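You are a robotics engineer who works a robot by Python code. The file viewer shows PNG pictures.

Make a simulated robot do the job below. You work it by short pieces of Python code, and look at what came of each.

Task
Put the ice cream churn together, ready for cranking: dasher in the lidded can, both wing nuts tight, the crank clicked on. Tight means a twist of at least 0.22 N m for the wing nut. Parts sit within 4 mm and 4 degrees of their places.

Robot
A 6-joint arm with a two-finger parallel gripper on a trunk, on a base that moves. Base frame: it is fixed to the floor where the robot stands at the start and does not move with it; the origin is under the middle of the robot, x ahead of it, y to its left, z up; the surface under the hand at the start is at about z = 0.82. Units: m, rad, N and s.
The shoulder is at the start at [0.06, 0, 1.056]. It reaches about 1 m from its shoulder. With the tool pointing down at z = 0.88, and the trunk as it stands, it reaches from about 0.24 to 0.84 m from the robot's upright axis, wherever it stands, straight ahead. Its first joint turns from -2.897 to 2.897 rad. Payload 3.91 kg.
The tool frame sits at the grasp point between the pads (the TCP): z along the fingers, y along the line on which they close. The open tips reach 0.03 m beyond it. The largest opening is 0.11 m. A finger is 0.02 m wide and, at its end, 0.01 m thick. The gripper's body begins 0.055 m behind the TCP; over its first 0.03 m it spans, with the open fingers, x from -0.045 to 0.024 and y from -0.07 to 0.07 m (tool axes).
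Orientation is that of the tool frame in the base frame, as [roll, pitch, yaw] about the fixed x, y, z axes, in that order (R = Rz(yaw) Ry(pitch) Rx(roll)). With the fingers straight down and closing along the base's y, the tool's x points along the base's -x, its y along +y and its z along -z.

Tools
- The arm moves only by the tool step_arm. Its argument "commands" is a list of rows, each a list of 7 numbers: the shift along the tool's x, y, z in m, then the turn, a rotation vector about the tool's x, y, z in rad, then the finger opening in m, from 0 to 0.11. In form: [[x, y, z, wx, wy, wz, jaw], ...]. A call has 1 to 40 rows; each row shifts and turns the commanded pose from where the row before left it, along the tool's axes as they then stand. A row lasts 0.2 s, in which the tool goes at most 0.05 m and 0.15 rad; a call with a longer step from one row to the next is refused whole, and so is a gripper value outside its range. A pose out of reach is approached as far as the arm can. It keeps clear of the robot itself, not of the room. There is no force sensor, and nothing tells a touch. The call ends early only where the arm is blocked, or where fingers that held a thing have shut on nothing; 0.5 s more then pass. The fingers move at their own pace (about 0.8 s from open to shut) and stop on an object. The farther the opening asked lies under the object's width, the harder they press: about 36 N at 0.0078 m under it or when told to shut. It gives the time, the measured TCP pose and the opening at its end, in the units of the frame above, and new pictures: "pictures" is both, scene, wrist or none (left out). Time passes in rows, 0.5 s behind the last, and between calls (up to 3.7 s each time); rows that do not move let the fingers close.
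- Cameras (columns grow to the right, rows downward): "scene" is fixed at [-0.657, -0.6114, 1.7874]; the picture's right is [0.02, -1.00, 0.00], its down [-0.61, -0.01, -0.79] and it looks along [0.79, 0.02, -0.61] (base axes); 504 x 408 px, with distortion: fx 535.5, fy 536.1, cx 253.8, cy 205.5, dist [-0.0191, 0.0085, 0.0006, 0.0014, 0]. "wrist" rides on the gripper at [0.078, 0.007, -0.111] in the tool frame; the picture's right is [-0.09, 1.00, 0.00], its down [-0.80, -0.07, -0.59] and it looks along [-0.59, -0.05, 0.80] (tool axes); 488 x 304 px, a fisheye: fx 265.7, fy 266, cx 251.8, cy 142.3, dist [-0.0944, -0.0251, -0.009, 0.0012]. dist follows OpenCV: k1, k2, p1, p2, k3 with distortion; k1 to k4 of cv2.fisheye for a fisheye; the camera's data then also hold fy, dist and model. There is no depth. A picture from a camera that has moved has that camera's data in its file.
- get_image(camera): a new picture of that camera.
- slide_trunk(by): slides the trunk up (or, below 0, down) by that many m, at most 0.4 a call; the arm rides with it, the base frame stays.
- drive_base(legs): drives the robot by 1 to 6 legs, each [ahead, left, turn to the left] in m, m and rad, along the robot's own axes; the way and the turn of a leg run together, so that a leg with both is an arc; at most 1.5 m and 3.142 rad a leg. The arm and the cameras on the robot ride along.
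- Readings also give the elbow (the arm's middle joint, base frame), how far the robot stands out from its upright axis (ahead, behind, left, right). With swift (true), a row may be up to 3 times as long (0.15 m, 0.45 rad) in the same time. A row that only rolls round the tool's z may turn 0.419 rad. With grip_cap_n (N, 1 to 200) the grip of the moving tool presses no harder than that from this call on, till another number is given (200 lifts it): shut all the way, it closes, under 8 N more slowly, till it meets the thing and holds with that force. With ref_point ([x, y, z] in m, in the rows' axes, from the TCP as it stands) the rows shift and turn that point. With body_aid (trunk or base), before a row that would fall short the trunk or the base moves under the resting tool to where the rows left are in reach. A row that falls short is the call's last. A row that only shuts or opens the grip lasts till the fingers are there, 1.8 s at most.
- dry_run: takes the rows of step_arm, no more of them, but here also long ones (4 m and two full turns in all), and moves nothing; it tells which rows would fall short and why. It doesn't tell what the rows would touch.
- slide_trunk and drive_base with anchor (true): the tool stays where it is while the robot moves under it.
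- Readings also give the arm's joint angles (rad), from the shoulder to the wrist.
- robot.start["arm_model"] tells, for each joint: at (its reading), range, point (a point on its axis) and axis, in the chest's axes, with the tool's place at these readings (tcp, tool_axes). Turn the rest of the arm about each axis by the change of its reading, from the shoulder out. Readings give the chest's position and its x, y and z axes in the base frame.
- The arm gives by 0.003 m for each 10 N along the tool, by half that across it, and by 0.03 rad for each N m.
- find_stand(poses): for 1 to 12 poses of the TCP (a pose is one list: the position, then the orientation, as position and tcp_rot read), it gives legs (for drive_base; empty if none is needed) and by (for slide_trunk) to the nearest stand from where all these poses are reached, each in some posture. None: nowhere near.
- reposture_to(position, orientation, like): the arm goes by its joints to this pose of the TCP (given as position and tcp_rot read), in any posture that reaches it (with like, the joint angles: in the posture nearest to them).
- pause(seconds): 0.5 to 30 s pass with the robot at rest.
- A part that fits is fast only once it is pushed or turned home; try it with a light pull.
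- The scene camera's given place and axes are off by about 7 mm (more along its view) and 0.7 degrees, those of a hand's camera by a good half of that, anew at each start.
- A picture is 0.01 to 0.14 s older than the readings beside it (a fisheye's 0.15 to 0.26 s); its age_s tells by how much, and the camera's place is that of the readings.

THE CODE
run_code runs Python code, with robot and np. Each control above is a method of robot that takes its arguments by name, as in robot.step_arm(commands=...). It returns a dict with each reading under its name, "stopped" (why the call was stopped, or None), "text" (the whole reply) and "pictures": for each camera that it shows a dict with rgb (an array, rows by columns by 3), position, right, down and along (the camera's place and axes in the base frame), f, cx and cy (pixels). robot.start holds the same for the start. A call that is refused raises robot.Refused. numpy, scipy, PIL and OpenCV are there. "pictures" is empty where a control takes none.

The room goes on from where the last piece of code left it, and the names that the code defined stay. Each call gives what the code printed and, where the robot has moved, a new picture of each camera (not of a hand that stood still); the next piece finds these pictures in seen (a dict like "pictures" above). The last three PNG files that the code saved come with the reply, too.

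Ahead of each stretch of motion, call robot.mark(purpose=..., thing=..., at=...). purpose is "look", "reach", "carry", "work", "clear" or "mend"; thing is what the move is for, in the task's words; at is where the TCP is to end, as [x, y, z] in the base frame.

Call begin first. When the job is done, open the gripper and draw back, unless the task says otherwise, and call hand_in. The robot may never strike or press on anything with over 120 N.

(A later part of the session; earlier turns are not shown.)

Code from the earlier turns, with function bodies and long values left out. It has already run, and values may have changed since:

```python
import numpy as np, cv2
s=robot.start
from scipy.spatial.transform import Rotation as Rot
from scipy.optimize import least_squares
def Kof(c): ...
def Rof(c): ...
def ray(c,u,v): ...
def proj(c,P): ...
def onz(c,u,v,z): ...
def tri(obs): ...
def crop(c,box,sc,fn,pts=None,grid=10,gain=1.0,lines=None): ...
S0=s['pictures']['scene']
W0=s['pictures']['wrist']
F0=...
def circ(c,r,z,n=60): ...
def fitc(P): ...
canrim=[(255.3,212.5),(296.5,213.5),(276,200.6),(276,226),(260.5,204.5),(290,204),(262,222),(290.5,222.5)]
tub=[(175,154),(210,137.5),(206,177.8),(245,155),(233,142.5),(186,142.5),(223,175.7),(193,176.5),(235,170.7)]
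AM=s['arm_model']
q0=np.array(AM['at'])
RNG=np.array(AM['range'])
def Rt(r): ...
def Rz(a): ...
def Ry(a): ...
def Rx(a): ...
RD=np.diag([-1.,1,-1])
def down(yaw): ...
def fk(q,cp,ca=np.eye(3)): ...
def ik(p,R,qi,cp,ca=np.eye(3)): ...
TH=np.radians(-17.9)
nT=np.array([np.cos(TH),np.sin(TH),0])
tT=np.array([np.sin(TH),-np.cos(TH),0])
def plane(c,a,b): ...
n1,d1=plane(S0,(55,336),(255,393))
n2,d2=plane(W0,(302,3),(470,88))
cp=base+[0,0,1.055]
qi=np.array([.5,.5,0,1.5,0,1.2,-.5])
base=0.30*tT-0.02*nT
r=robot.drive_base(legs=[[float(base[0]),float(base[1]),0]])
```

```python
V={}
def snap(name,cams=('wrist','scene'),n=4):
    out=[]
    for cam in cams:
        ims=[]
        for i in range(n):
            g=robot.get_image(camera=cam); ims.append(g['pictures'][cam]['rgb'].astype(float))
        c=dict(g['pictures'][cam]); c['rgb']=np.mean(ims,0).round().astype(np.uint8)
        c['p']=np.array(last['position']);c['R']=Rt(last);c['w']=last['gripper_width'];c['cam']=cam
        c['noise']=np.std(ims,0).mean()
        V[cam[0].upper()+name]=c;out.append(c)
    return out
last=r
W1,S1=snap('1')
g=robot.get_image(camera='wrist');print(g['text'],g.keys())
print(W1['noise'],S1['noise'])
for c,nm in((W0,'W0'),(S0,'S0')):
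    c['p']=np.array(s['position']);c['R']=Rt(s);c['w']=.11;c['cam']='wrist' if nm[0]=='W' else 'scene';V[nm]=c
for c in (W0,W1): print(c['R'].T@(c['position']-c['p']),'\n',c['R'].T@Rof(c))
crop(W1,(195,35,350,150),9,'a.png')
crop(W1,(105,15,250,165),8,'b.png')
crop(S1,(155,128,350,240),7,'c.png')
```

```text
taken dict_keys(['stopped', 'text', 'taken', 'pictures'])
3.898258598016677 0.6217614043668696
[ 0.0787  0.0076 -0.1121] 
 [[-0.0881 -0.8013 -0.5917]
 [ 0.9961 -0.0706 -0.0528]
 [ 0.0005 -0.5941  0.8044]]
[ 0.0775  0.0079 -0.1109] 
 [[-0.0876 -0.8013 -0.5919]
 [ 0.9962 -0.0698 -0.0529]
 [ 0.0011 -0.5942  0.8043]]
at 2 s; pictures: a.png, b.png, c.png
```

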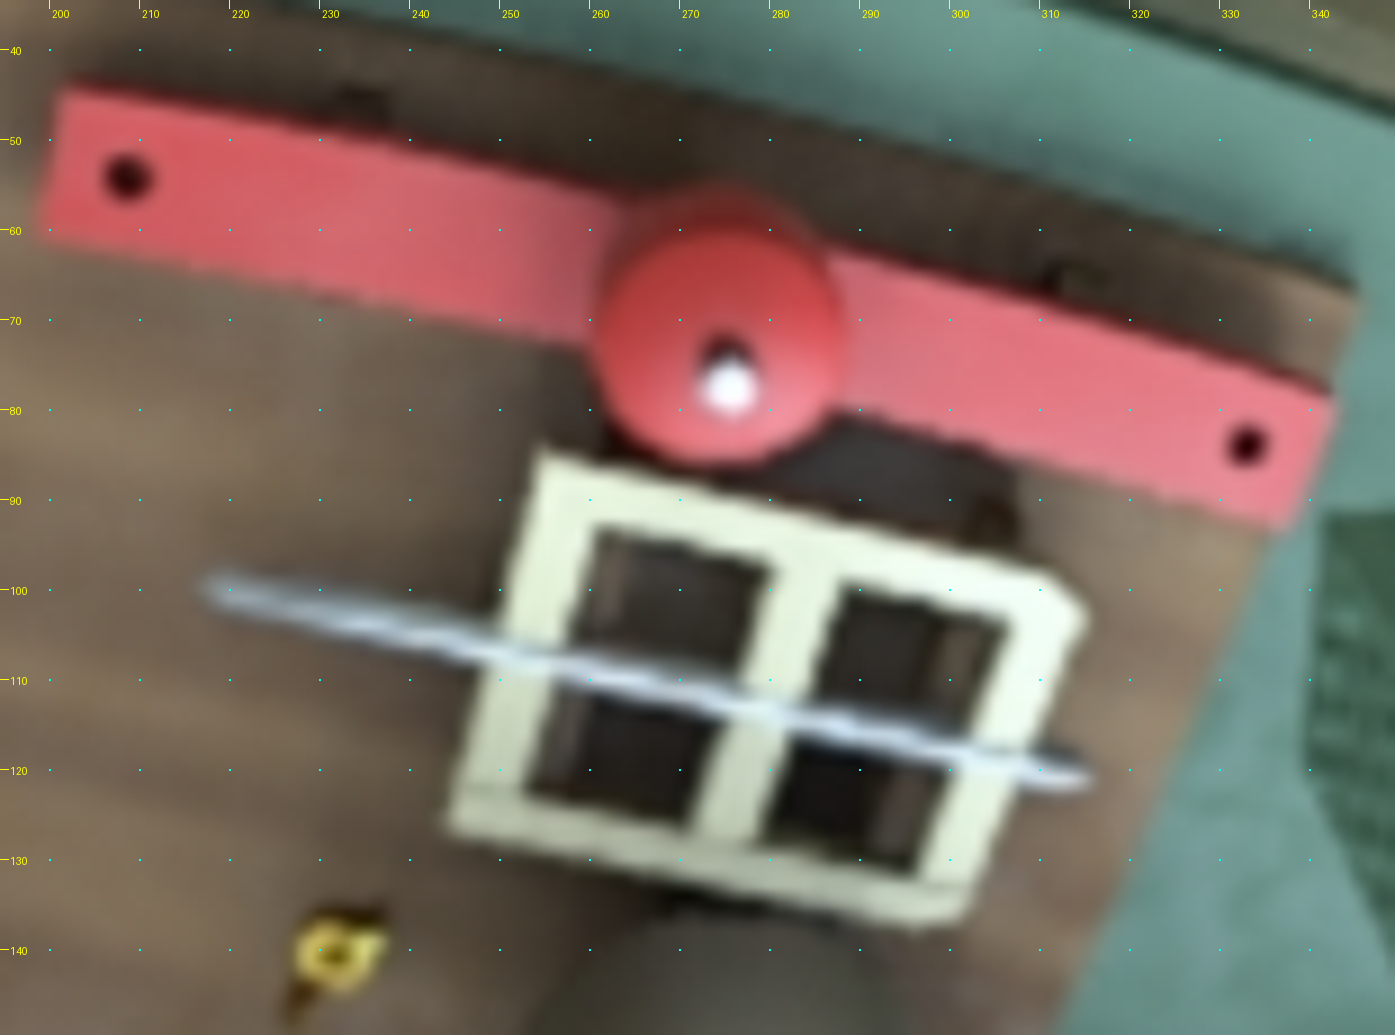

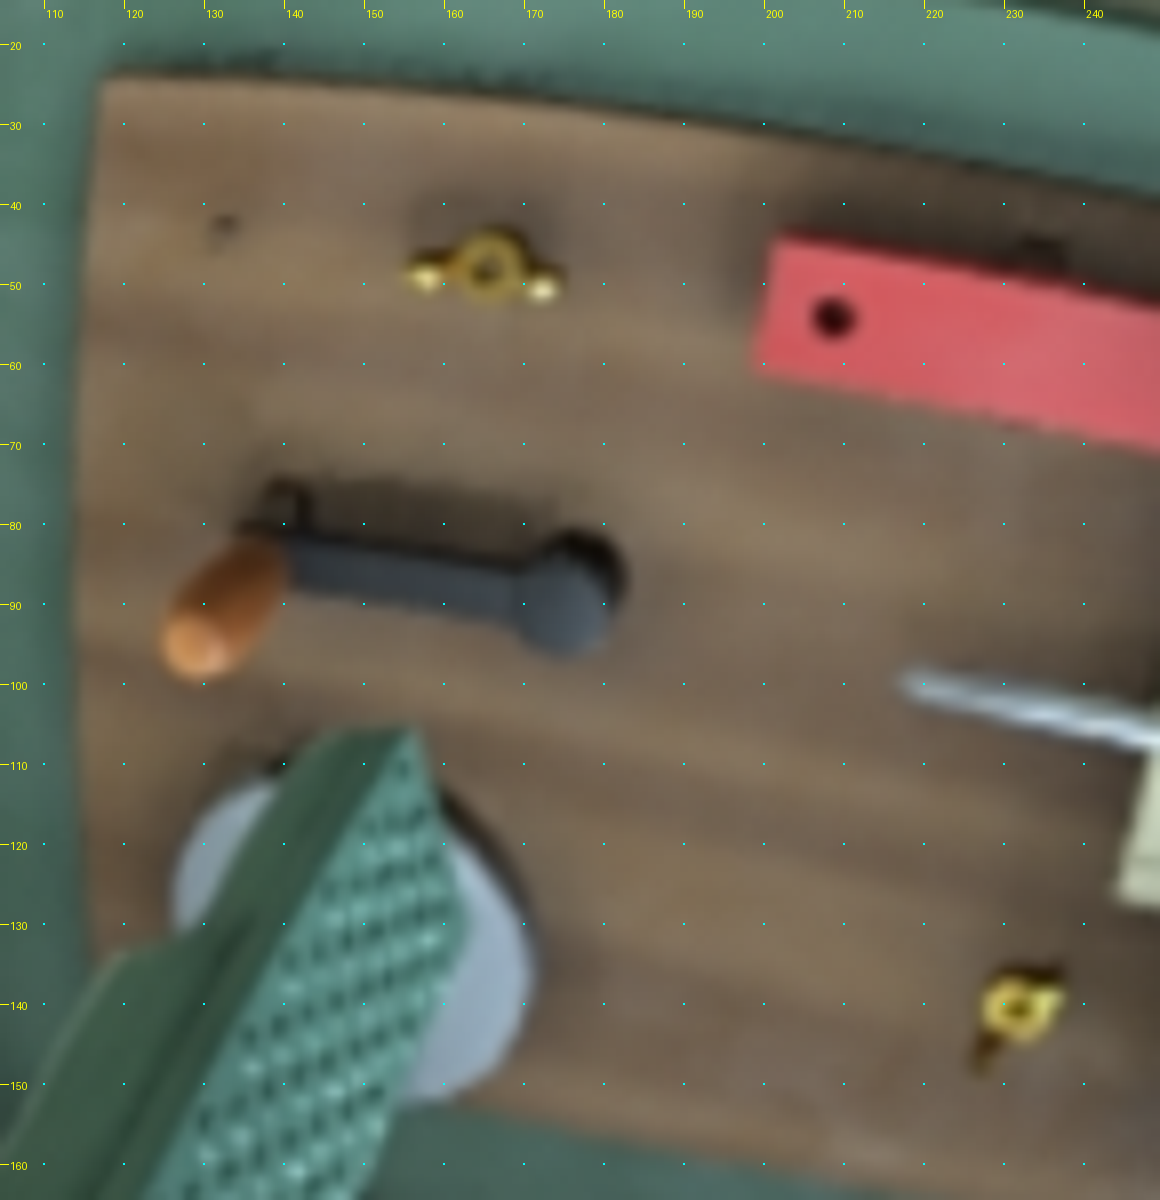

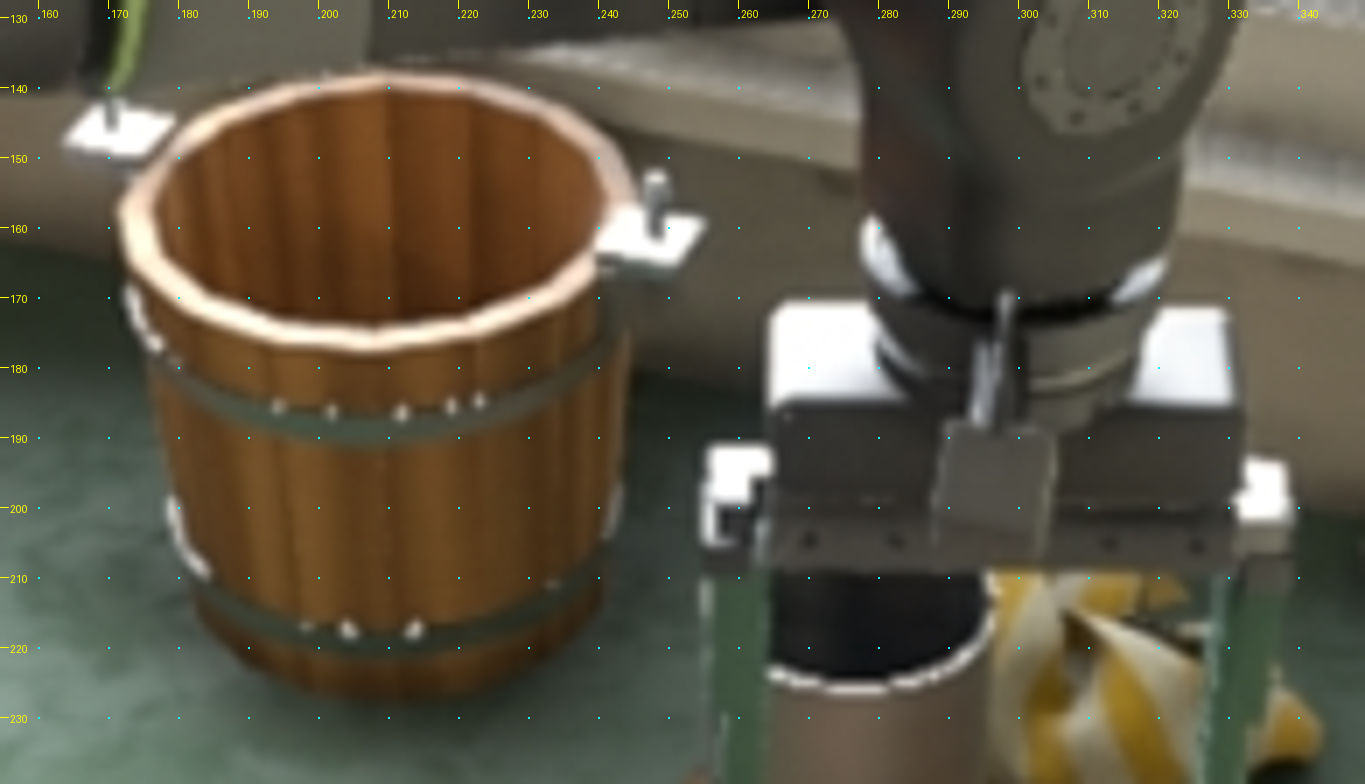

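```python
OBS={}
def ob(name,view,u,v,w=1.0): OBS.setdefault(name,{})[view]=(u,v,w)
for k,(a,b) in F0.items():
    w=1 if k in('holeL','holeR','post','lidhole') else .5
    if k in('knot','knob'): continue
    ob(k,'S0',*a,w);ob(k,'W0',*b,w)
for k,(u,v,w) in dict(holeL=(333,84,1),holeR=(208.7,54.2,1),post=(275.4,77.7,1),dtip=(316,121,.5),dtop=(216.8,99.5,.5),nutA=(231.8,140.6,1),nutB=(165.5,48.3,1),bNL=(345.5,67,.5),bNR=(117,24,.5),hub=(174.7,90.5,.5),dc1=(243.7,127,.5),dc2=(254.5,84.3,.5)).items(): ob(k,'W1',u,v,w)
MP=np.array([.0781,.0077,-.1115]); MR=Rot.from_matrix([c['R'].T@Rof(c) for c in (W0,W1)]).mean().as_matrix()
CAL=np.zeros(12)
def cal(c,x=None,dv=None):
    x=CAL if x is None else x
    d=x[:6] if c['model']=='fisheye' else x[6:12]
    if dv is None: dv=c.get('dv',np.zeros(6))
    d=d+dv
    R=Rof(c);o=dict(c);o['position']=c['position']+R@d[:3];R=R@Rot.from_rotvec(d[3:]).as_matrix()
    o['right'],o['down'],o['along']=R.T;return o
def toolcam(c):
    o=dict(c);o['position']=MP;o['right'],o['down'],o['along']=MR.T;o['dv']=np.zeros(6);return o
tips=np.array([[x,y,.03] for y in(-.055,.055) for x in (.01,-.01)])
print(proj(toolcam(W1),tips))
crop(toolcam(W0),(110,90,190,200),10,'a.png',pts=tips,gain=1.3)
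crop(toolcam(W0),(325,80,405,190),10,'b.png',pts=tips,gain=1.3)
crop(S1,(245,195,350,255),12,'c.png',pts=W1['p']+tips@W1['R'].T,gain=1.3)
```

```text
[[162.3811 102.4266]
 [169.7608 128.6442]
 [338.914   88.4994]
 [336.7653 116.3023]]
at 2 s; pictures: a.png, b.png, c.png
```

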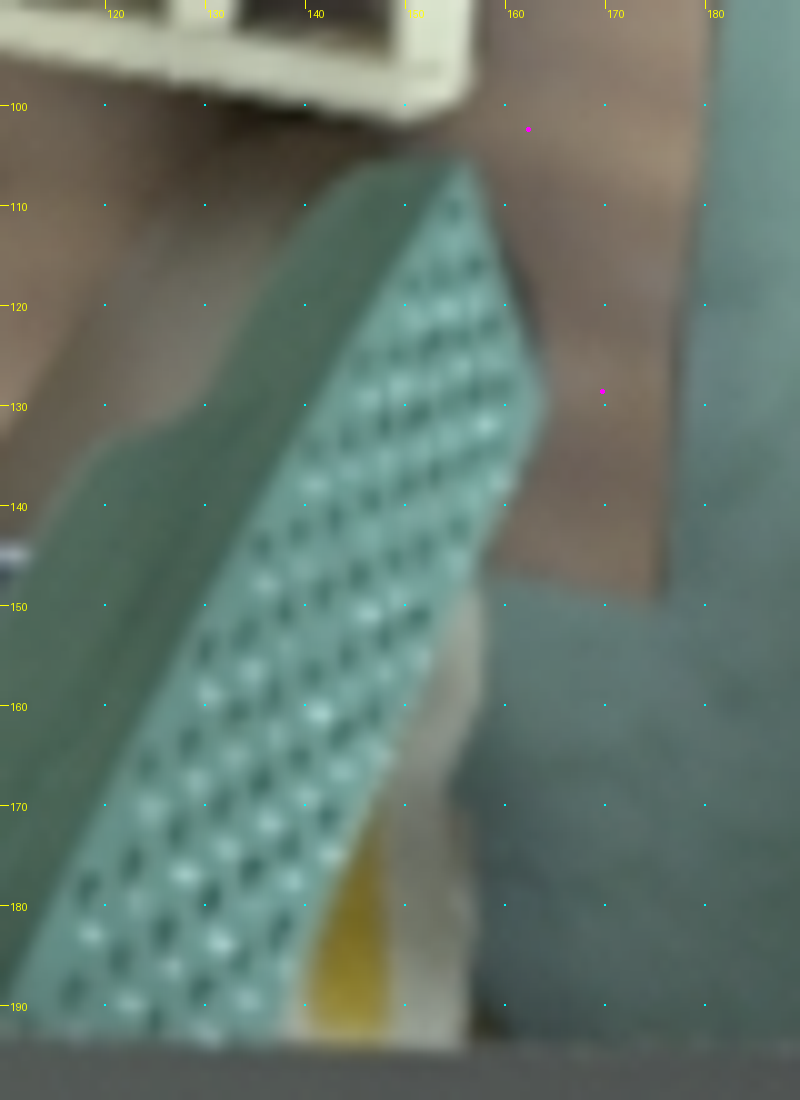

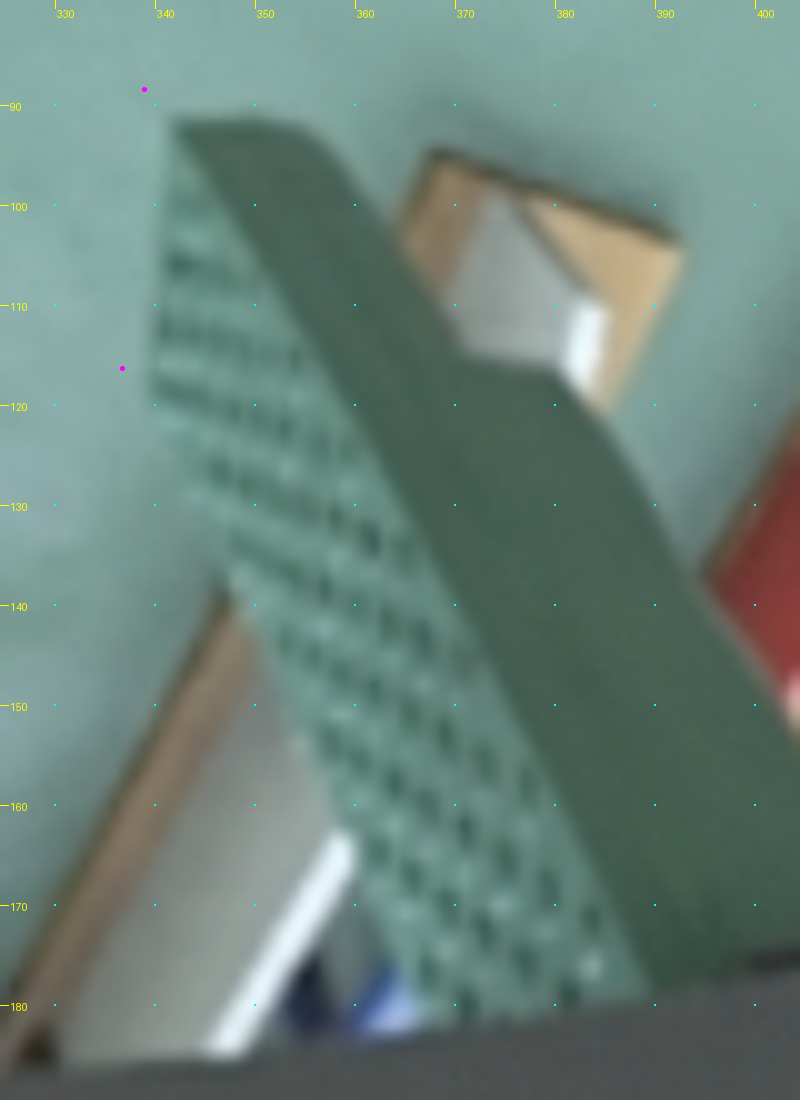

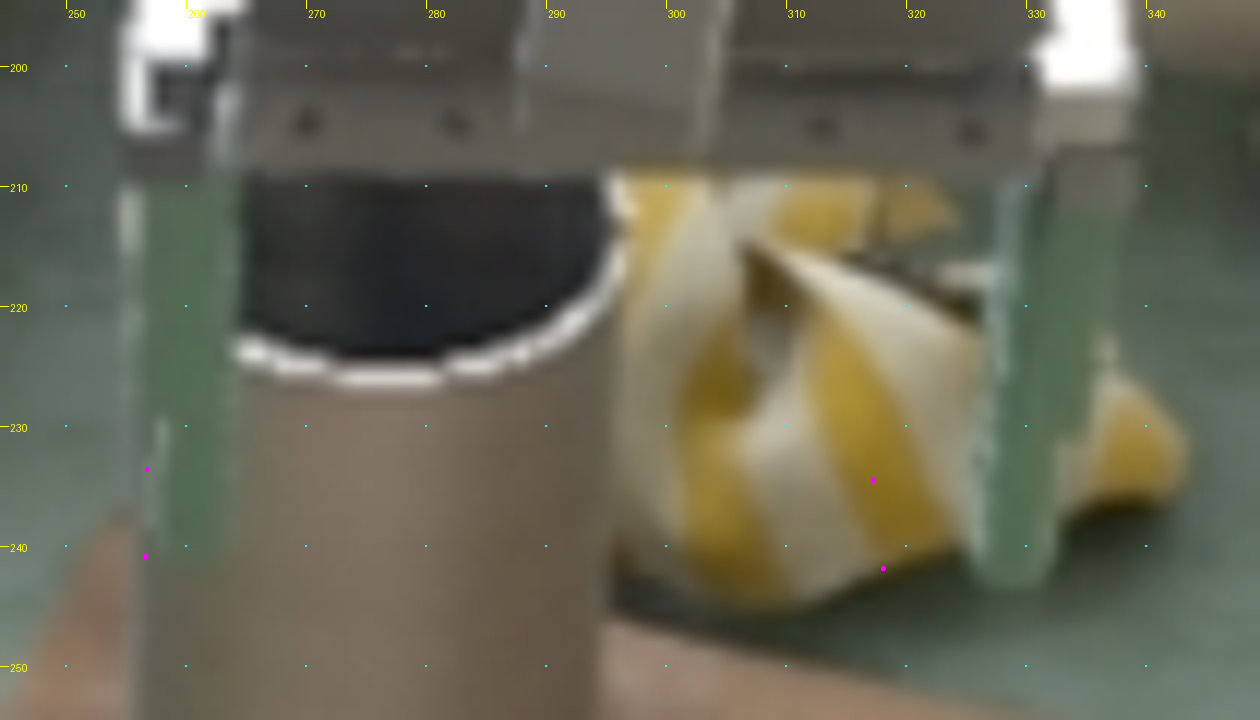

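```python
TOBS=[]  # (view, sx, sy, u, v, weight)
for sx,sy,u,v in [(1,-1,156,105),(-1,-1,164.2,130),(1,1,341.6,91.3),(-1,1,339.3,118.8)]: TOBS.append(('W0',sx,sy,u,v,1. if sx>0 else .7))
TOBS+= [('S1',1,1,263.3,242.3,.7),('S1',1,-1,325.7,243.3,.7)]
CIRC={}  # name -> dict(init=[x,y,z,r], obs=[(view,u,v,w)])
PT={};CI={};FG=np.array([.01,0,.03])
def circres(c,u,v,p):
    P=onz(c,u,v,p[2]);d=P[:2]-p[:2];a=np.arctan2(d[1],d[0])
    t=a+np.array([-.02,0,.02]);Q=proj(c,np.c_[p[0]+p[3]*np.cos(t),p[1]+p[3]*np.sin(t),np.full(3,p[2])])
    T=Q[2]-Q[0];T/=np.linalg.norm(T);e=np.array([u,v])-Q[1];return e[0]*T[1]-e[1]*T[0]
def BA(show=True,sp=.45):
    global CAL,FG
    names=[k for k in OBS if len(OBS[k])>1]; cn=list(CIRC)
    vs=sorted({v for k in names for v in OBS[k] if v[0]=='W'}|{o[0] for k in cn for o in CIRC[k]['obs'] if o[0][0]=='W'})
    P0=[tri([(cal(V[v]),*o[:2]) for v,o in OBS[k].items()])[0] for k in names]
    x0=np.r_[CAL,FG,np.zeros(6*len(vs)),np.ravel(P0),np.ravel([CI.get(k,CIRC[k]['init']) for k in cn])]
    i1=15+6*len(vs);i2=i1+3*len(names)
    def f(x,rep=False):
        C={v:cal(V[v],x[:12],x[15+6*vs.index(v):21+6*vs.index(v)] if v in vs else np.zeros(6)) for v in V}
        res=[x[:12]/np.r_[.003,.003,.004,[.006]*3,.006,.006,.01,[.01]*3],(x[12:15]-[.01,0,.03])/[.001,.0015,.001],(x[15:i1].reshape(-1,6)/np.r_[[.0005]*3,[.001]*3]).ravel()]
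        for i,k in enumerate(names):
            P=x[i1+3*i:i1+3*i+3];e=[]
            for v,(a,b,w) in OBS[k].items():
                d=proj(C[v],P)[0]-[a,b];res.append(d*w/sp);e.append('%s:%.1f,%.1f'%(v,*d))
            if rep: PT[k]=P.copy(); (show is True or (show and k in show)) and print(k,P,' '.join(e))
        for i,k in enumerate(cn):
            p=x[i2+4*i:i2+4*i+4];e=np.array([circres(C[v],a,b,p) for v,a,b,w in CIRC[k]['obs']]);res.append(e*[o[3] for o in CIRC[k]['obs']]/sp)
            if rep: CI[k]=p.copy(); print(k,p,'rms %.2f'%np.sqrt((e**2).mean()))
        e=[]
        for v,sx,sy,a,b,w in TOBS:
            T=np.array([sx*x[12],sy*(V[v]['w']/2+x[13]),x[14]])
            d=(proj(cal(toolcam(V[v]),x[:12]),T) if v[0]=='W' else proj(C[v],V[v]['p']+V[v]['R']@T))[0]-[a,b];res.append(d*w/sp);e.append('%s:%.1f,%.1f'%(v,*d))
        if rep: print('tips',' '.join(e))
        return np.concatenate(res)
    r=least_squares(f,x0,x_scale=.001,loss='soft_l1',f_scale=2.);x=r.x;CAL=x[:12].copy();FG=x[12:15].copy()
    for i,v in enumerate(vs): V[v]['dv']=x[15+6*i:21+6*i]
    f(x,True);sd=np.sqrt(np.diag(np.linalg.inv(r.jac.T@r.jac)))
    print('CAL',CAL,'\nsd ',sd[:12],'FG',FG,'cost',r.cost,len(r.fun)-len(x),'pt sd',sd[i1:i1+3])
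CIRC['can0']=dict(init=[.385,-.64,.97,.05],obs=[('S0',*p,.7) for p in canrim]+[('W0',*p,.7) for p in [(96.7,155),(100,148),(108,144.7)]])
BA()
crop(cal(W1),(240,125,320,200),12,'a.png',lines=[circ(CI['can0'],CI['can0'][3],z) for z in (CI['can0'][2],PT['bNL'][2])])
```

```text
holeL [ 0.2003 -0.5119  0.8501] S0:0.1,-0.1 W0:0.1,-0.1 W1:0.0,-0.0
holeR [ 0.1287 -0.7338  0.8474] S0:0.0,0.0 W0:-0.0,-0.0 W1:0.0,0.0
post [ 0.1651 -0.6228  0.8938] S0:0.2,0.2 W0:-0.1,0.2 W1:0.2,-0.1
dtip [ 0.2795 -0.5432  0.8512] S0:-0.5,-0.1 W0:-0.1,0.1 W1:-0.3,-0.2
dtop [ 0.219  -0.7306  0.8498] S0:0.1,0.4 W0:-0.3,0.3 W1:0.3,-0.0
lidhole [ 0.2877 -0.9032  0.8539] S0:-0.0,0.1 W0:-0.1,0.1
nutA [ 0.3256 -0.7168  0.8358] S0:-0.1,-0.2 W0:0.1,0.0 W1:-0.0,-0.0
nutB [ 0.1077 -0.8162  0.8335] S0:-0.0,0.1 W0:-0.1,0.7 W1:0.0,-0.1
bNL [ 0.1748 -0.4794  0.8259] S0:0.2,0.1 W0:0.0,-0.0 W1:0.2,0.1
bNR [ 0.0332 -0.9183  0.8216] S0:-0.2,0.2 W0:-0.3,0.0 W1:-0.0,0.1
bFR [ 0.3173 -1.0113  0.8213] S0:0.1,-0.2 W0:0.1,-0.2
hub [ 0.1929 -0.8115  0.8453] S0:-0.2,-0.1 W0:0.2,-0.3 W1:-0.3,0.2
dc1 [ 0.2821 -0.6867  0.8526] S0:-0.0,-0.1 W0:0.0,0.2 W1:0.0,-0.2
dc2 [ 0.1936 -0.659   0.8514] S0:0.0,-0.2 W0:0.2,-0.3 W1:-0.1,0.1
can0 [ 0.3759 -0.6293  0.9762  0.0504] rms 0.11
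tips W0:0.3,-0.3 W0:-0.5,0.4 W0:0.0,0.1 W0:-0.2,-0.1 S1:-0.5,-0.2 S1:0.1,-0.2
CAL [ 0.001  -0.002   0.0043 -0.0009  0.003  -0.0071 -0.0065 -0.0031 -0.0019 -0.0004 -0.0063 -0.0009] 
sd  [0.0008 0.001  0.0021 0.0046 0.0042 0.0023 0.0044 0.0042 0.0055 0.0041 0.0042 0.0042] FG [0.0096 0.0013 0.0298] cost 6.754106941074052 57 pt sd [0.0022 0.0015 0.0028]
at 2 s; pictures: a.png
```

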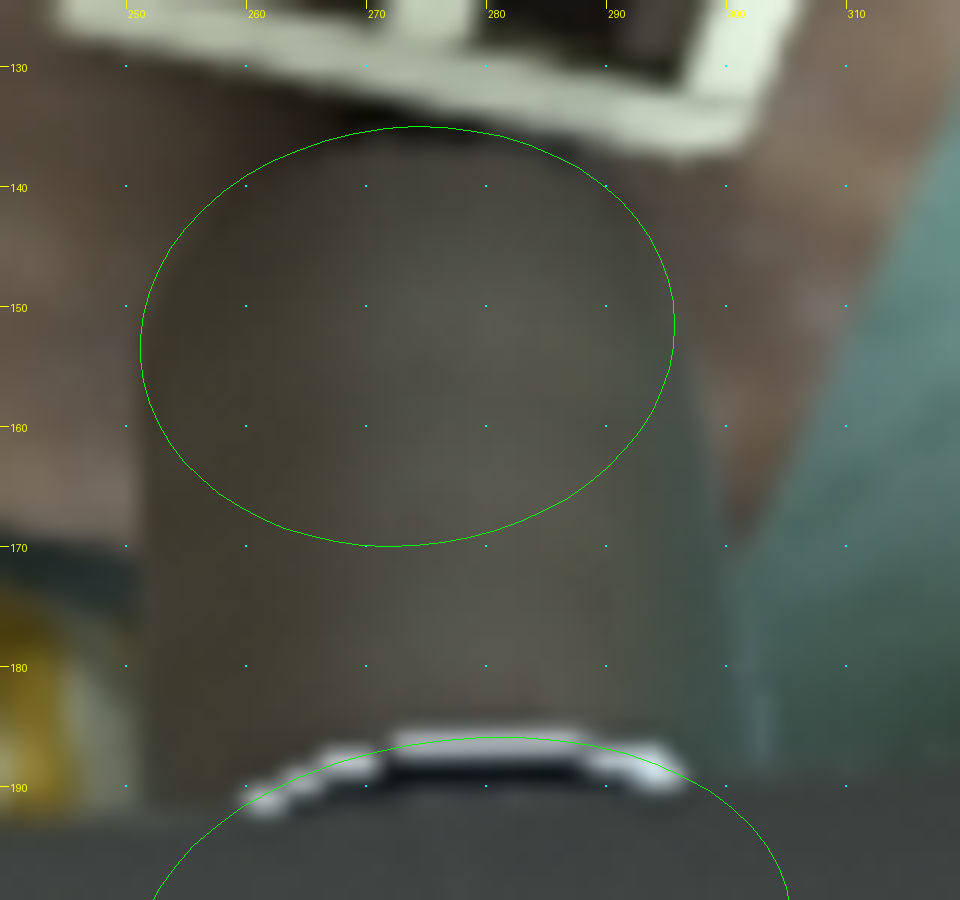

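```python
from scipy.spatial.transform import Slerp
for z in (.995,1.,1.005,1.01):
    a,b=onz(cal(S1),170.5,145.5,z),onz(cal(S1),248.1,160.8,z);print(a,b,(a+b)/2,np.linalg.norm(a-b),np.degrees(np.arctan2(a[0]-b[0],a[1]-b[1])))
CP=np.array(last['position']);CR=Rt(last);CJ=.11
def plan(wps,v=.04,w=.12,sm=2):
    # wps: (p,R,jaw[,v]) ; smoothed piecewise path -> list of poses, one per row
    P=[CP];Rs=[CR];J=[CJ];T=[0.]
    for wp in wps:
        p=P[-1] if wp[0] is None else np.array(wp[0],float);R=Rs[-1] if wp[1] is None else wp[1];j=J[-1] if wp[2] is None else wp[2]
        vv=wp[3] if len(wp)>3 else v
        T.append(T[-1]+max(np.linalg.norm(p-P[-1])/vv,Rot.from_matrix(R@Rs[-1].T).magnitude()/w,1e-3));P.append(p);Rs.append(R);J.append(j)
    T=np.array(T);n=int(np.ceil(T[-1]-1e-6));T*=n/T[-1];T[-1]=n;P=np.array(P);sl=Slerp(T,Rot.from_matrix(Rs));out=[]
    for k in range(1,n+sm+1):
        t=np.clip(k-np.linspace(0,sm,21),0,n)
        out.append((np.array([np.interp(t,T,P[:,i]).mean() for i in range(3)]),sl(t).mean().as_matrix(),float(np.interp(min(k,n),T,J))))
    return out
def rows_of(path):
    p,R=CP,CR;rows=[]
    for a,B,j in path:
        rows.append([*map(float,R.T@(a-p)),*map(float,Rot.from_matrix(R.T@B).as_rotvec()),float(min(max(j,0),.11))]);p,R=a,B
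    return rows
def report(r):
    print('t',r['time_s'],'stop',r['stopped'],'pos',np.array(r['position']),'err mm',np.round(1000*(np.array(r['position'])-CP),1),'rot err mrad',np.round(1000*Rot.from_matrix(Rt(r)@CR.T).as_rotvec(),1),'w',r['gripper_width'],'q',r['joint angles'],'trunk',r['chest position'][2])
def run(path,**kw):
    global CP,CR,CJ,last
    for i in range(0,len(path),40):
        seg=path[i:i+40];last=robot.step_arm(commands=rows_of(seg),**kw);CP,CR,CJ=seg[-1];report(last)
        if last['stopped']: print(last['text']);break
    return last
def go(wps,v=.04,w=.12,sm=2,**kw): return run(plan(wps,v,w,sm),**kw)
def check(path,step=3):
    q=np.array(last['joint angles']);mx=0
    for i,(p,R,j) in enumerate(path):
        q2,e=ik(p,R,q,last['chest position'],last['chest axes']);mx=max(mx,abs(q2-q).max());q=q2
        bad=((q<RNG[:,0]-1e-6)|(q>RNG[:,1]+1e-6)).any()
        if i%step==0 or i==len(path)-1 or bad or e>1e-4: print(i,p,np.round(q,2),'BAD' if bad or e>1e-4 else '')
    print('max joint step',mx,'rows',len(path))
    if len(path)<=40: print(robot.dry_run(commands=rows_of(path))['text'])
robot.mark(purpose="reach",thing="can",at=[0.376,-0.629,0.968])
path=plan([([.376,-.629,1.07],down(TH),.11)]);check(path,5)
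run(path)
W2,S2=snap('2')
crop(cal(W2),(60,0,440,200),4,'a.png',grid=20,lines=[circ(CI['can0'],CI['can0'][3],CI['can0'][2])],pts=list(PT.values()))
```

```text
[ 0.6561 -0.3288  0.995 ] [ 0.58   -0.5539  0.995 ] [ 0.618  -0.4413  0.995 ] 0.23766181198554553 18.66466818773097
[ 0.6478 -0.3305  1.    ] [ 0.5722 -0.5542  1.    ] [ 0.61   -0.4424  1.    ] 0.2361689860674662 18.664668187730975
[ 0.6396 -0.3322  1.005 ] [ 0.5645 -0.5546  1.005 ] [ 0.602  -0.4434  1.005 ] 0.23467616014938703 18.664668187730967
[ 0.6313 -0.334   1.01  ] [ 0.5567 -0.5549  1.01  ] [ 0.594  -0.4444  1.01  ] 0.2331833342313076 18.66466818773092
0 [ 0.0847 -0.6555  1.1794] [ 1.06  0.22  0.    1.5   0.    1.43 -1.05] 
5 [ 0.2427 -0.6411  1.1201] [ 0.74  0.41  0.    1.43  0.    1.3  -0.57] 
10 [ 0.376 -0.629  1.07 ] [ 0.56  0.64  0.    1.23 -0.    1.27 -0.25] 
max joint step 0.10653667831091629 rows 11
every row is in reach
t 5.6 stop None pos [ 0.3763 -0.6278  1.0702] err mm [0.3 1.2 0.2] rot err mrad [ 2.4  5.5 -1.2] w 0.1101 q [0.56, 0.639, 0.0, 1.232, 0.0, 1.276, -0.246] trunk 1.0558
at 6 s; pictures: scene, wrist, a.png
```

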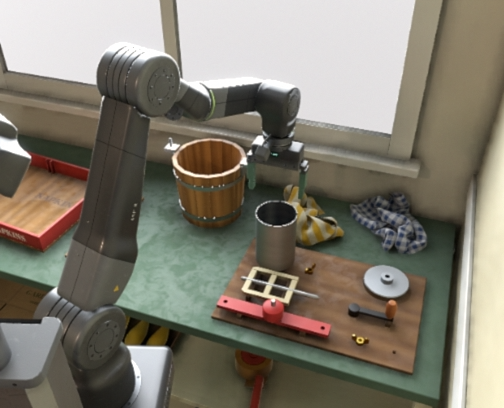

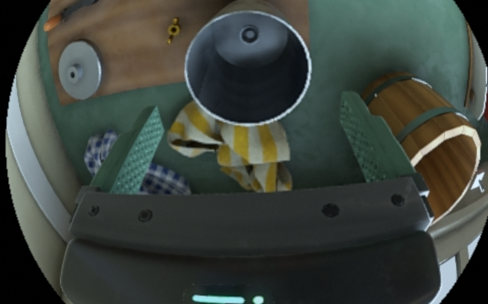

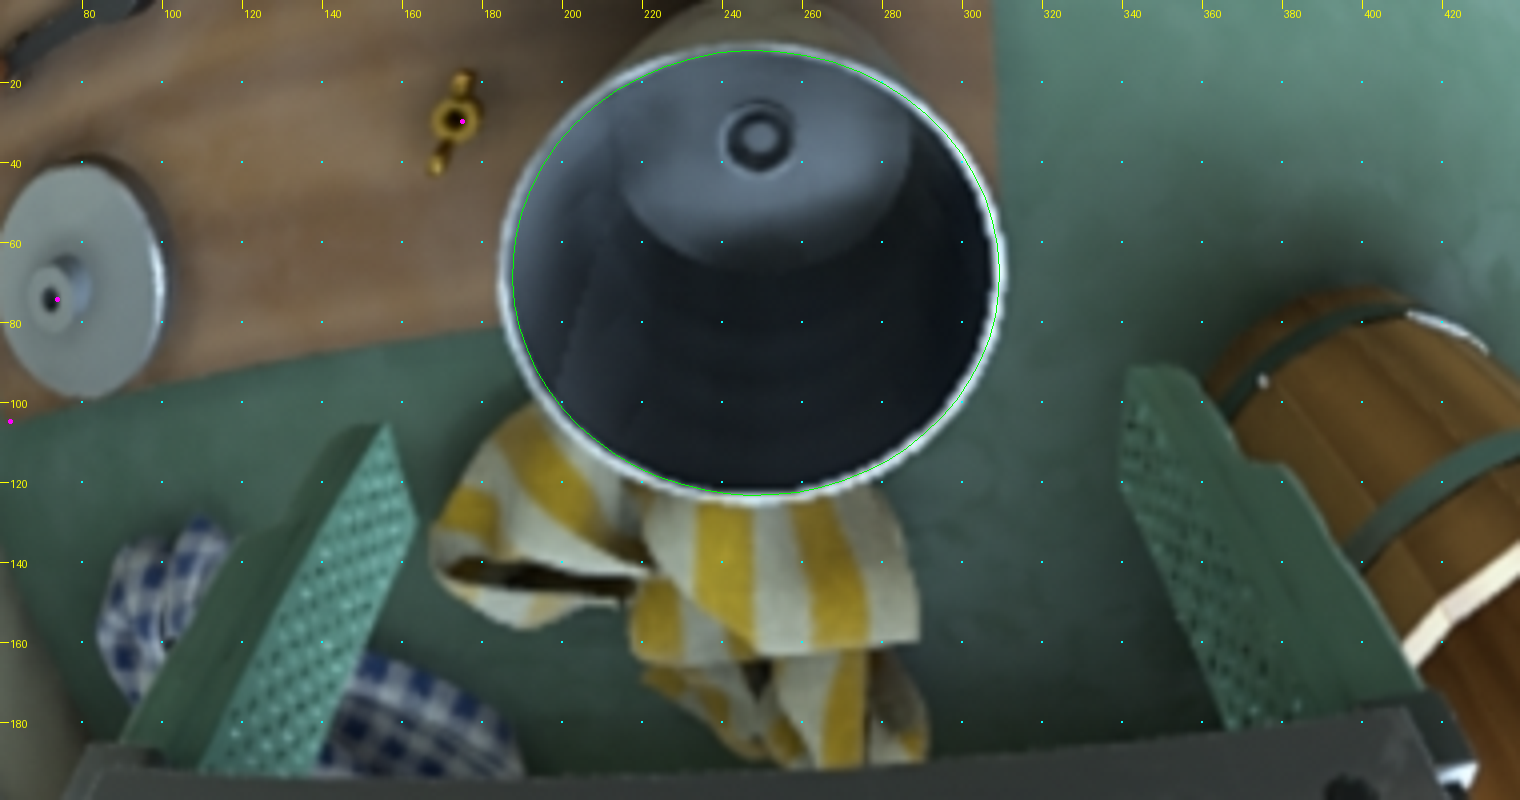

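```python
from scipy.ndimage import map_coordinates, gaussian_filter
def gray(c,wt=(1/3,1/3,1/3)): return c['rgb'].astype(float)@np.array(wt)
def trace(c,curve,mode='ridge',rng=4,wt=(1/3,1/3,1/3),thr=8):
    g=gray(c,wt);Q=proj(c,curve);T=np.gradient(Q,axis=0);T/=np.linalg.norm(T,axis=1)[:,None];N=np.c_[T[:,1],-T[:,0]]
    if ((Q-Q.mean(0))*N).sum()<0:N=-N
    out=[];ss=np.arange(-rng,rng+.01,.1)
    for q,n in zip(Q,N):
        if not(rng<q[0]<g.shape[1]-rng and rng<q[1]<g.shape[0]-rng): continue
        sam=lambda d:map_coordinates(g,[q[1]+(ss+d)*n[1],q[0]+(ss+d)*n[0]],order=3,mode='nearest')
        if mode=='ridge': sc=sam(0)-np.maximum(sam(-2.5),sam(2.5))*.0-(sam(-2.5)+sam(2.5))/2
        elif mode=='in': sc=sam(-.7)-sam(.7)
        elif mode=='out': sc=sam(.7)-sam(-.7)
        else: sc=abs(sam(.7)-sam(-.7))
        i=sc.argmax()
        if sc[i]>thr and 0<i<len(ss)-1: out.append(q+ss[i]*n)
    return np.array(out)
old=W2;W2,S2=snap('2');print(old['position'],W2['position'],abs(old['rgb'].astype(float)-W2['rgb']).mean(),W2['age_s'])
print(W2['R'].T@(W2['position']-W2['p']),Rot.from_matrix(W2['R'].T@Rof(W2)@MR.T).as_rotvec())
E=trace(cal(W2),circ(CI['can0'],.0512,CI['can0'][2],25)[:-1]);print(len(E))
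CIRC['can0']['obs']+= [('W2',*p,.7) for p in E]+[('W1',280,186.3,.7),('W1',266,188.3,.5),('W1',293.5,188.6,.5)]
crop(cal(W2),(150,5,290,65),10,'a.png')
crop(cal(W2),(40,0,120,115),10,'b.png')
crop(cal(W2),(400,110,488,230),10,'c.png',pts=[[.6396,-.3322,1.005],[.5645,-.5546,1.005]])
```

```text
[ 0.3045 -0.5976  1.1833] [ 0.3045 -0.5976  1.1833] 0.5643132549611735 0.245
[ 0.0783  0.0066 -0.1126] [-0.0027 -0.0026  0.0012]
24
at 6 s; pictures: a.png, b.png, c.png
```

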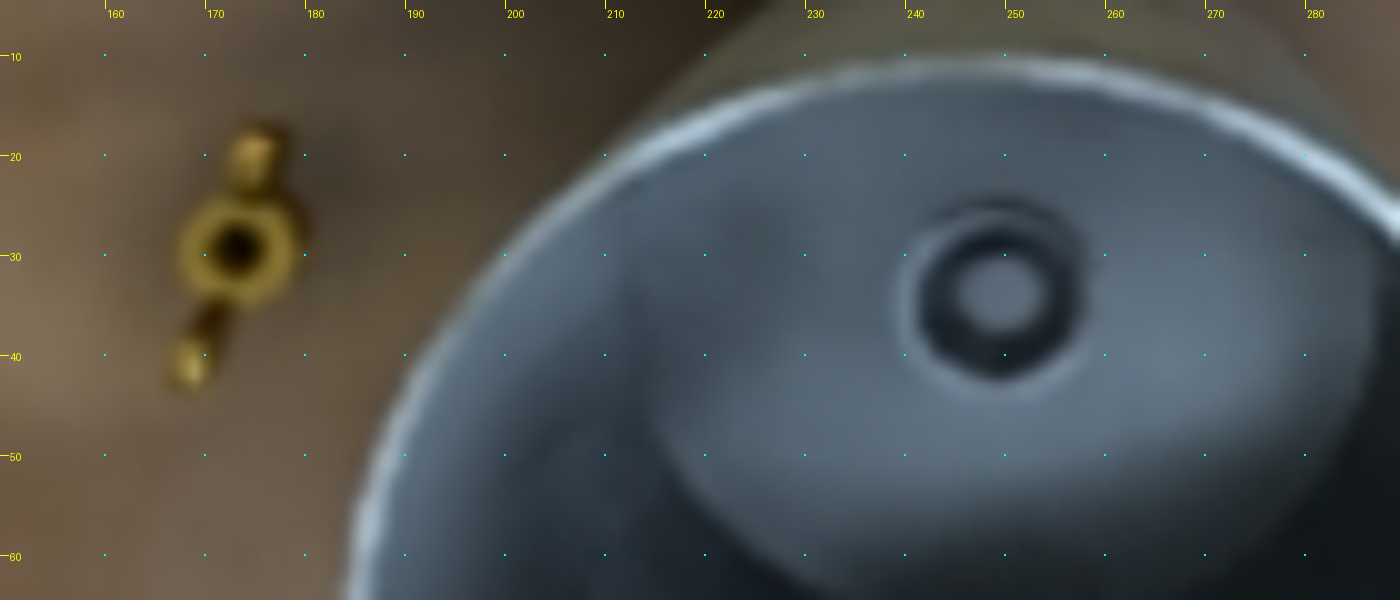

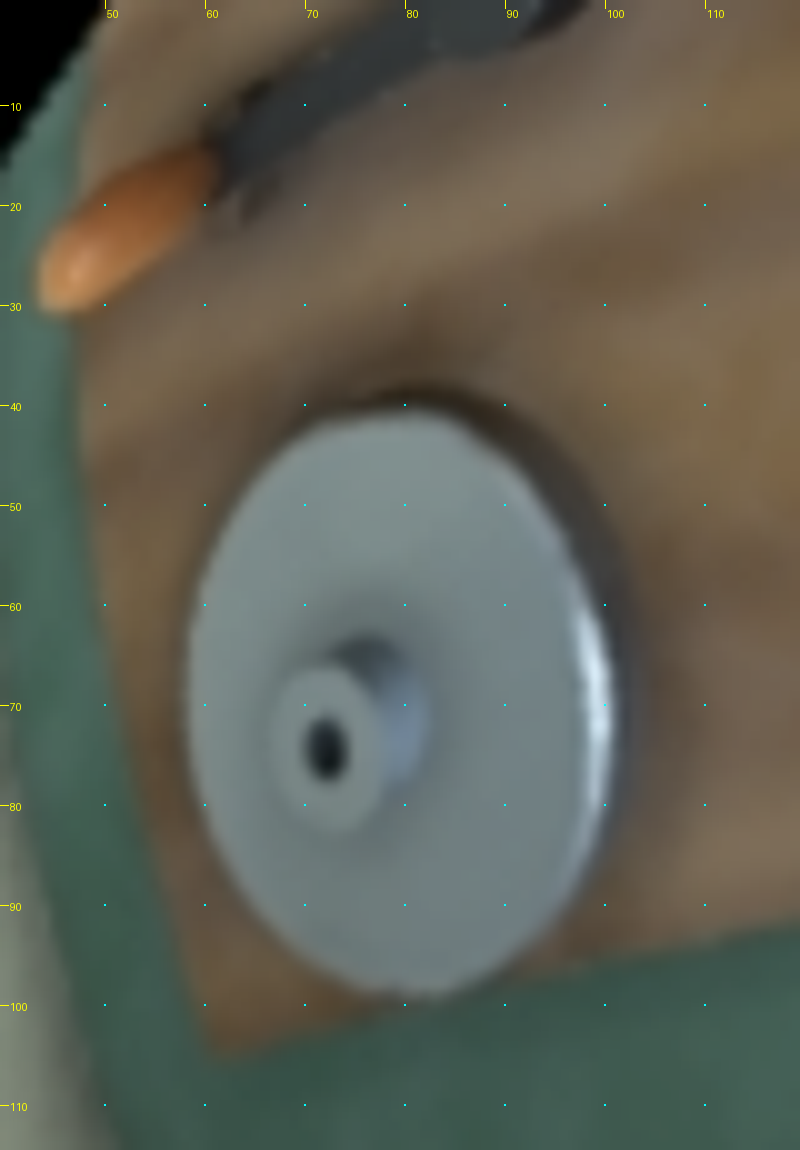

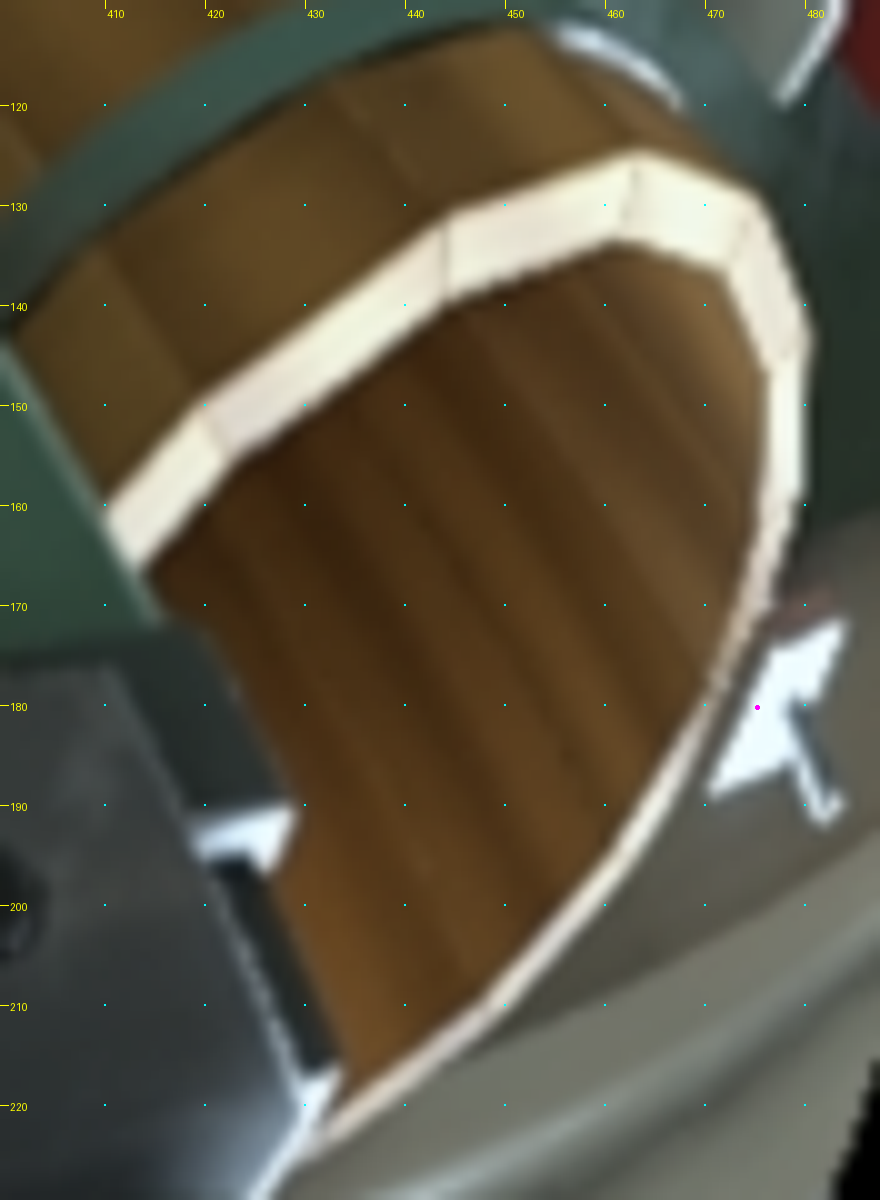

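```python
ob('nutA','W2',173.2,29.6);ob('lidhole','W2',72.1,74.5);ob('bFR','W2',60.3,106,.5)
crop(cal(S2),(158,128,262,185),14,'a.png')
crop(cal(S2),(240,155,320,215),14,'b.png',pts=W2['p']+tips@W2['R'].T,gain=1.3)
BA()
p,R=fk(last['joint angles'],last['chest position'],last['chest axes']);print(p,Rot.from_matrix(R@CR.T).as_rotvec())
Rc=Rof(W2)@MR.T;print(W2['position']-Rc@MP,Rot.from_matrix(Rc@CR.T).as_rotvec())
for z in (.83,.84): print(onz(cal(W2),249.4,34,z),onz(cal(W2),249.2,34.8,z))
```

```text
holeL [ 0.1998 -0.5133  0.8511] S0:0.3,-0.0 W0:0.1,-0.0 W1:0.1,-0.0
holeR [ 0.1278 -0.7346  0.8497] S0:-0.0,0.0 W0:0.0,0.0 W1:-0.0,-0.0
post [ 0.1644 -0.6238  0.8954] S0:0.2,0.1 W0:-0.1,0.2 W1:0.2,-0.1
dtip [ 0.2788 -0.5447  0.8526] S0:-0.3,-0.0 W0:-0.1,0.1 W1:-0.2,-0.1
dtop [ 0.2178 -0.7315  0.8523] S0:0.1,0.4 W0:-0.3,0.3 W1:0.3,0.0
lidhole [ 0.285  -0.9036  0.8587] S0:-0.0,0.1 W0:-0.4,0.1 W2:0.2,-0.0
nutA [ 0.3232 -0.718   0.8394] S0:0.0,-0.1 W0:-0.3,-0.1 W1:-0.1,0.0 W2:0.1,-0.0
nutB [ 0.1068 -0.8168  0.8359] S0:-0.2,0.1 W0:-0.0,0.8 W1:-0.0,-0.1
bNL [ 0.1745 -0.4809  0.8267] S0:0.3,0.2 W0:0.0,0.0 W1:0.3,0.1
bNR [ 0.0323 -0.9188  0.8241] S0:-0.3,0.3 W0:-0.2,0.1 W1:-0.2,0.2
bFR [ 0.3145 -1.0119  0.8273] S0:0.3,-0.4 W0:-0.3,0.0 W2:0.4,-0.4
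hub [ 0.1916 -0.8122  0.8482] S0:-0.3,-0.0 W0:0.2,-0.3 W1:-0.4,0.2
dc1 [ 0.2808 -0.6878  0.855 ] S0:0.0,-0.0 W0:-0.0,0.2 W1:0.0,-0.2
dc2 [ 0.1927 -0.6601  0.8534] S0:0.1,-0.2 W0:0.2,-0.3 W1:-0.1,0.1
can0 [ 0.3748 -0.6299  0.9785  0.0508] rms 0.19
tips W0:0.3,-0.2 W0:-0.5,0.4 W0:-0.0,0.1 W0:-0.2,-0.1 S1:-0.6,-0.2 S1:0.0,-0.0
CAL [ 0.0017 -0.002   0.004  -0.0013 -0.0012 -0.0074 -0.0089 -0.0009 -0.0032  0.0019 -0.0039 -0.0034] 
sd  [0.0006 0.0009 0.0021 0.0039 0.0031 0.0022 0.0036 0.0037 0.0051 0.0035 0.0032 0.0037] FG [0.0096 0.0014 0.0297] cost 9.827008537043602 90 pt sd [0.0018 0.0012 0.0026]
[ 0.3766 -0.6264  1.0711] [ 0.0028  0.0057 -0.0014]
[ 0.3761 -0.6286  1.0715] [ 0.0042  0.0022 -0.0024]
[ 0.3761 -0.6301  0.83  ] [ 0.377  -0.6308  0.83  ]
[ 0.374  -0.6292  0.84  ] [ 0.375  -0.6298  0.84  ]
at 6 s; pictures: a.png, b.png
```

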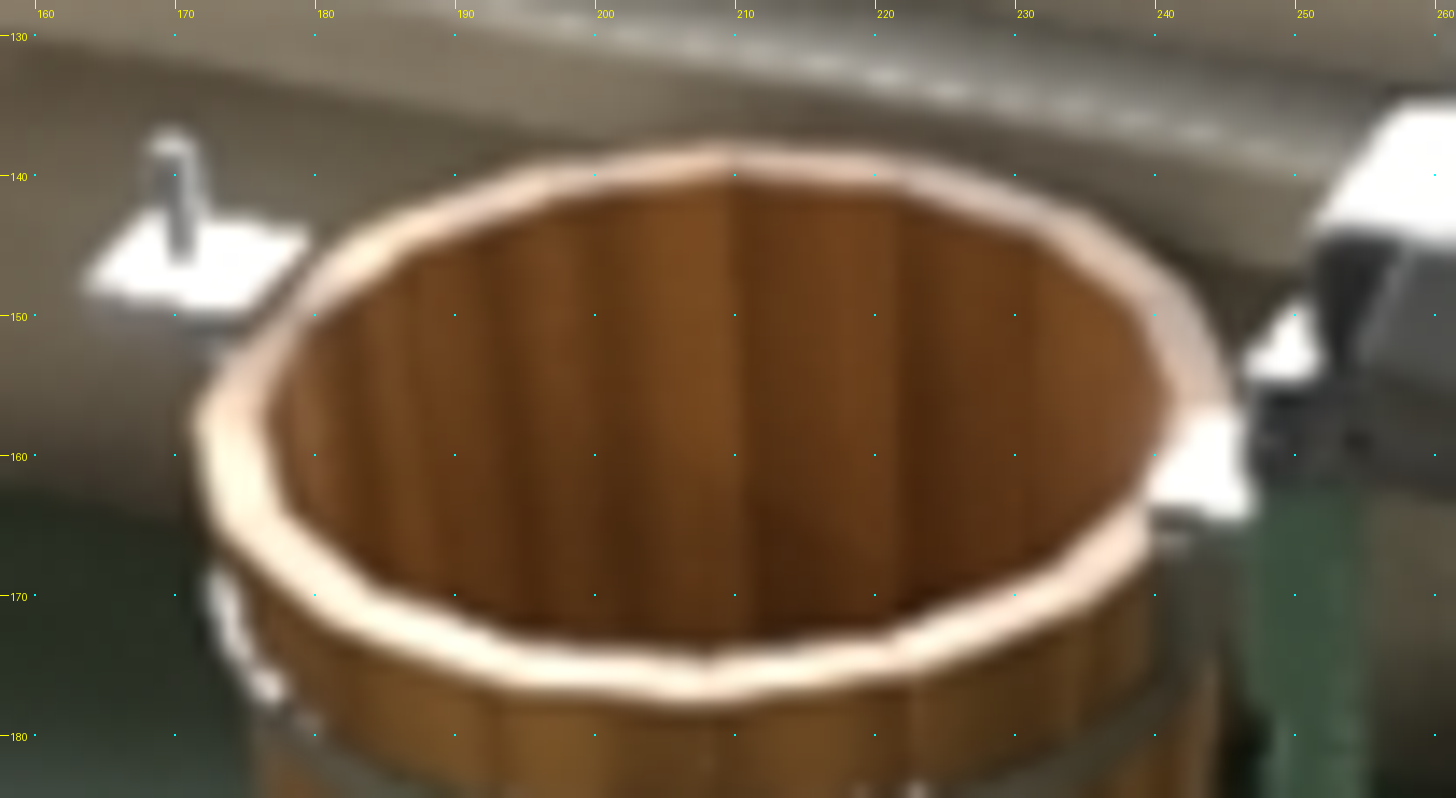

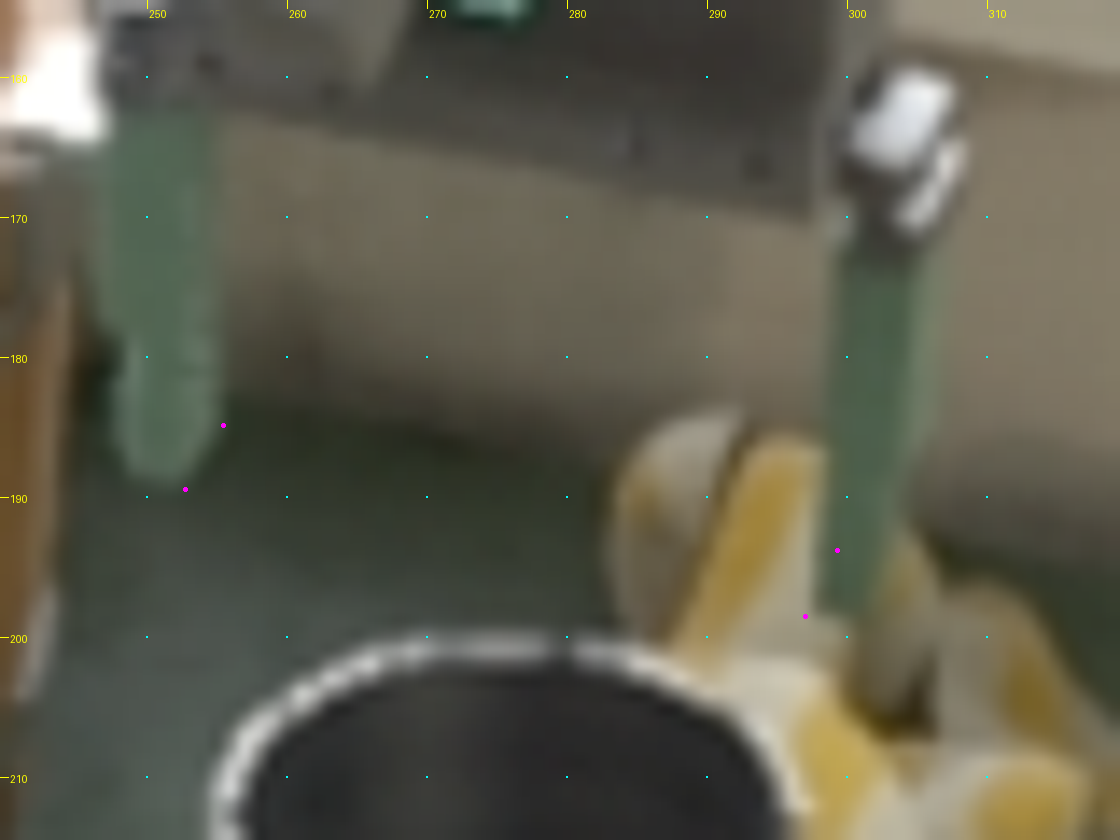

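```python
def meas():
    c=robot.get_image(camera='wrist')['pictures']['wrist'];Rc=Rof(c)@MR.T
    _,Rf=fk(last['joint angles'],last['chest position'],last['chest axes'])
    R=Rot.from_matrix([Rc,Rt(last),Rf]).mean().as_matrix()
    return (c['position']-R@MP+np.array(last['position']))/2,R
def sync():
    global CP,CR
    CP,CR=meas()
TOBS+=[('S2',1,1,252.5,189,.7),('S2',1,-1,297.8,198.2,.7)]
ob('studL','S2',169.7,137.6,.7);ob('studL','W2',482.3,190.7,.5)
sync()
go([([.3748,-.6299,1.02],down(TH),.11),([.3748,-.6299,.970],down(TH),.11,.02)],v=.03)
W3,S3=snap('3')
print(W3['R'].T@(W3['position']-W3['p']),Rot.from_matrix(W3['R'].T@Rof(W3)@MR.T).as_rotvec())
crop(cal(W3),(60,0,440,200),4,'a.png',grid=20,lines=[circ(CI['can0'],CI['can0'][3],CI['can0'][2])],pts=list(PT.values()))
```

```text
t 7.2 stop None pos [ 0.3745 -0.6302  0.9693] err mm [-0.3 -0.3 -0.7] rot err mrad [-2.4 -2.4 -2.2] w 0.1101 q [0.565, 0.757, 0.0, 1.351, -0.002, 1.03, -0.25] trunk 1.0558
[ 0.0784  0.0072 -0.1123] [ 0.0003  0.0002 -0.0004]
at 7 s; pictures: scene, wrist, a.png
```

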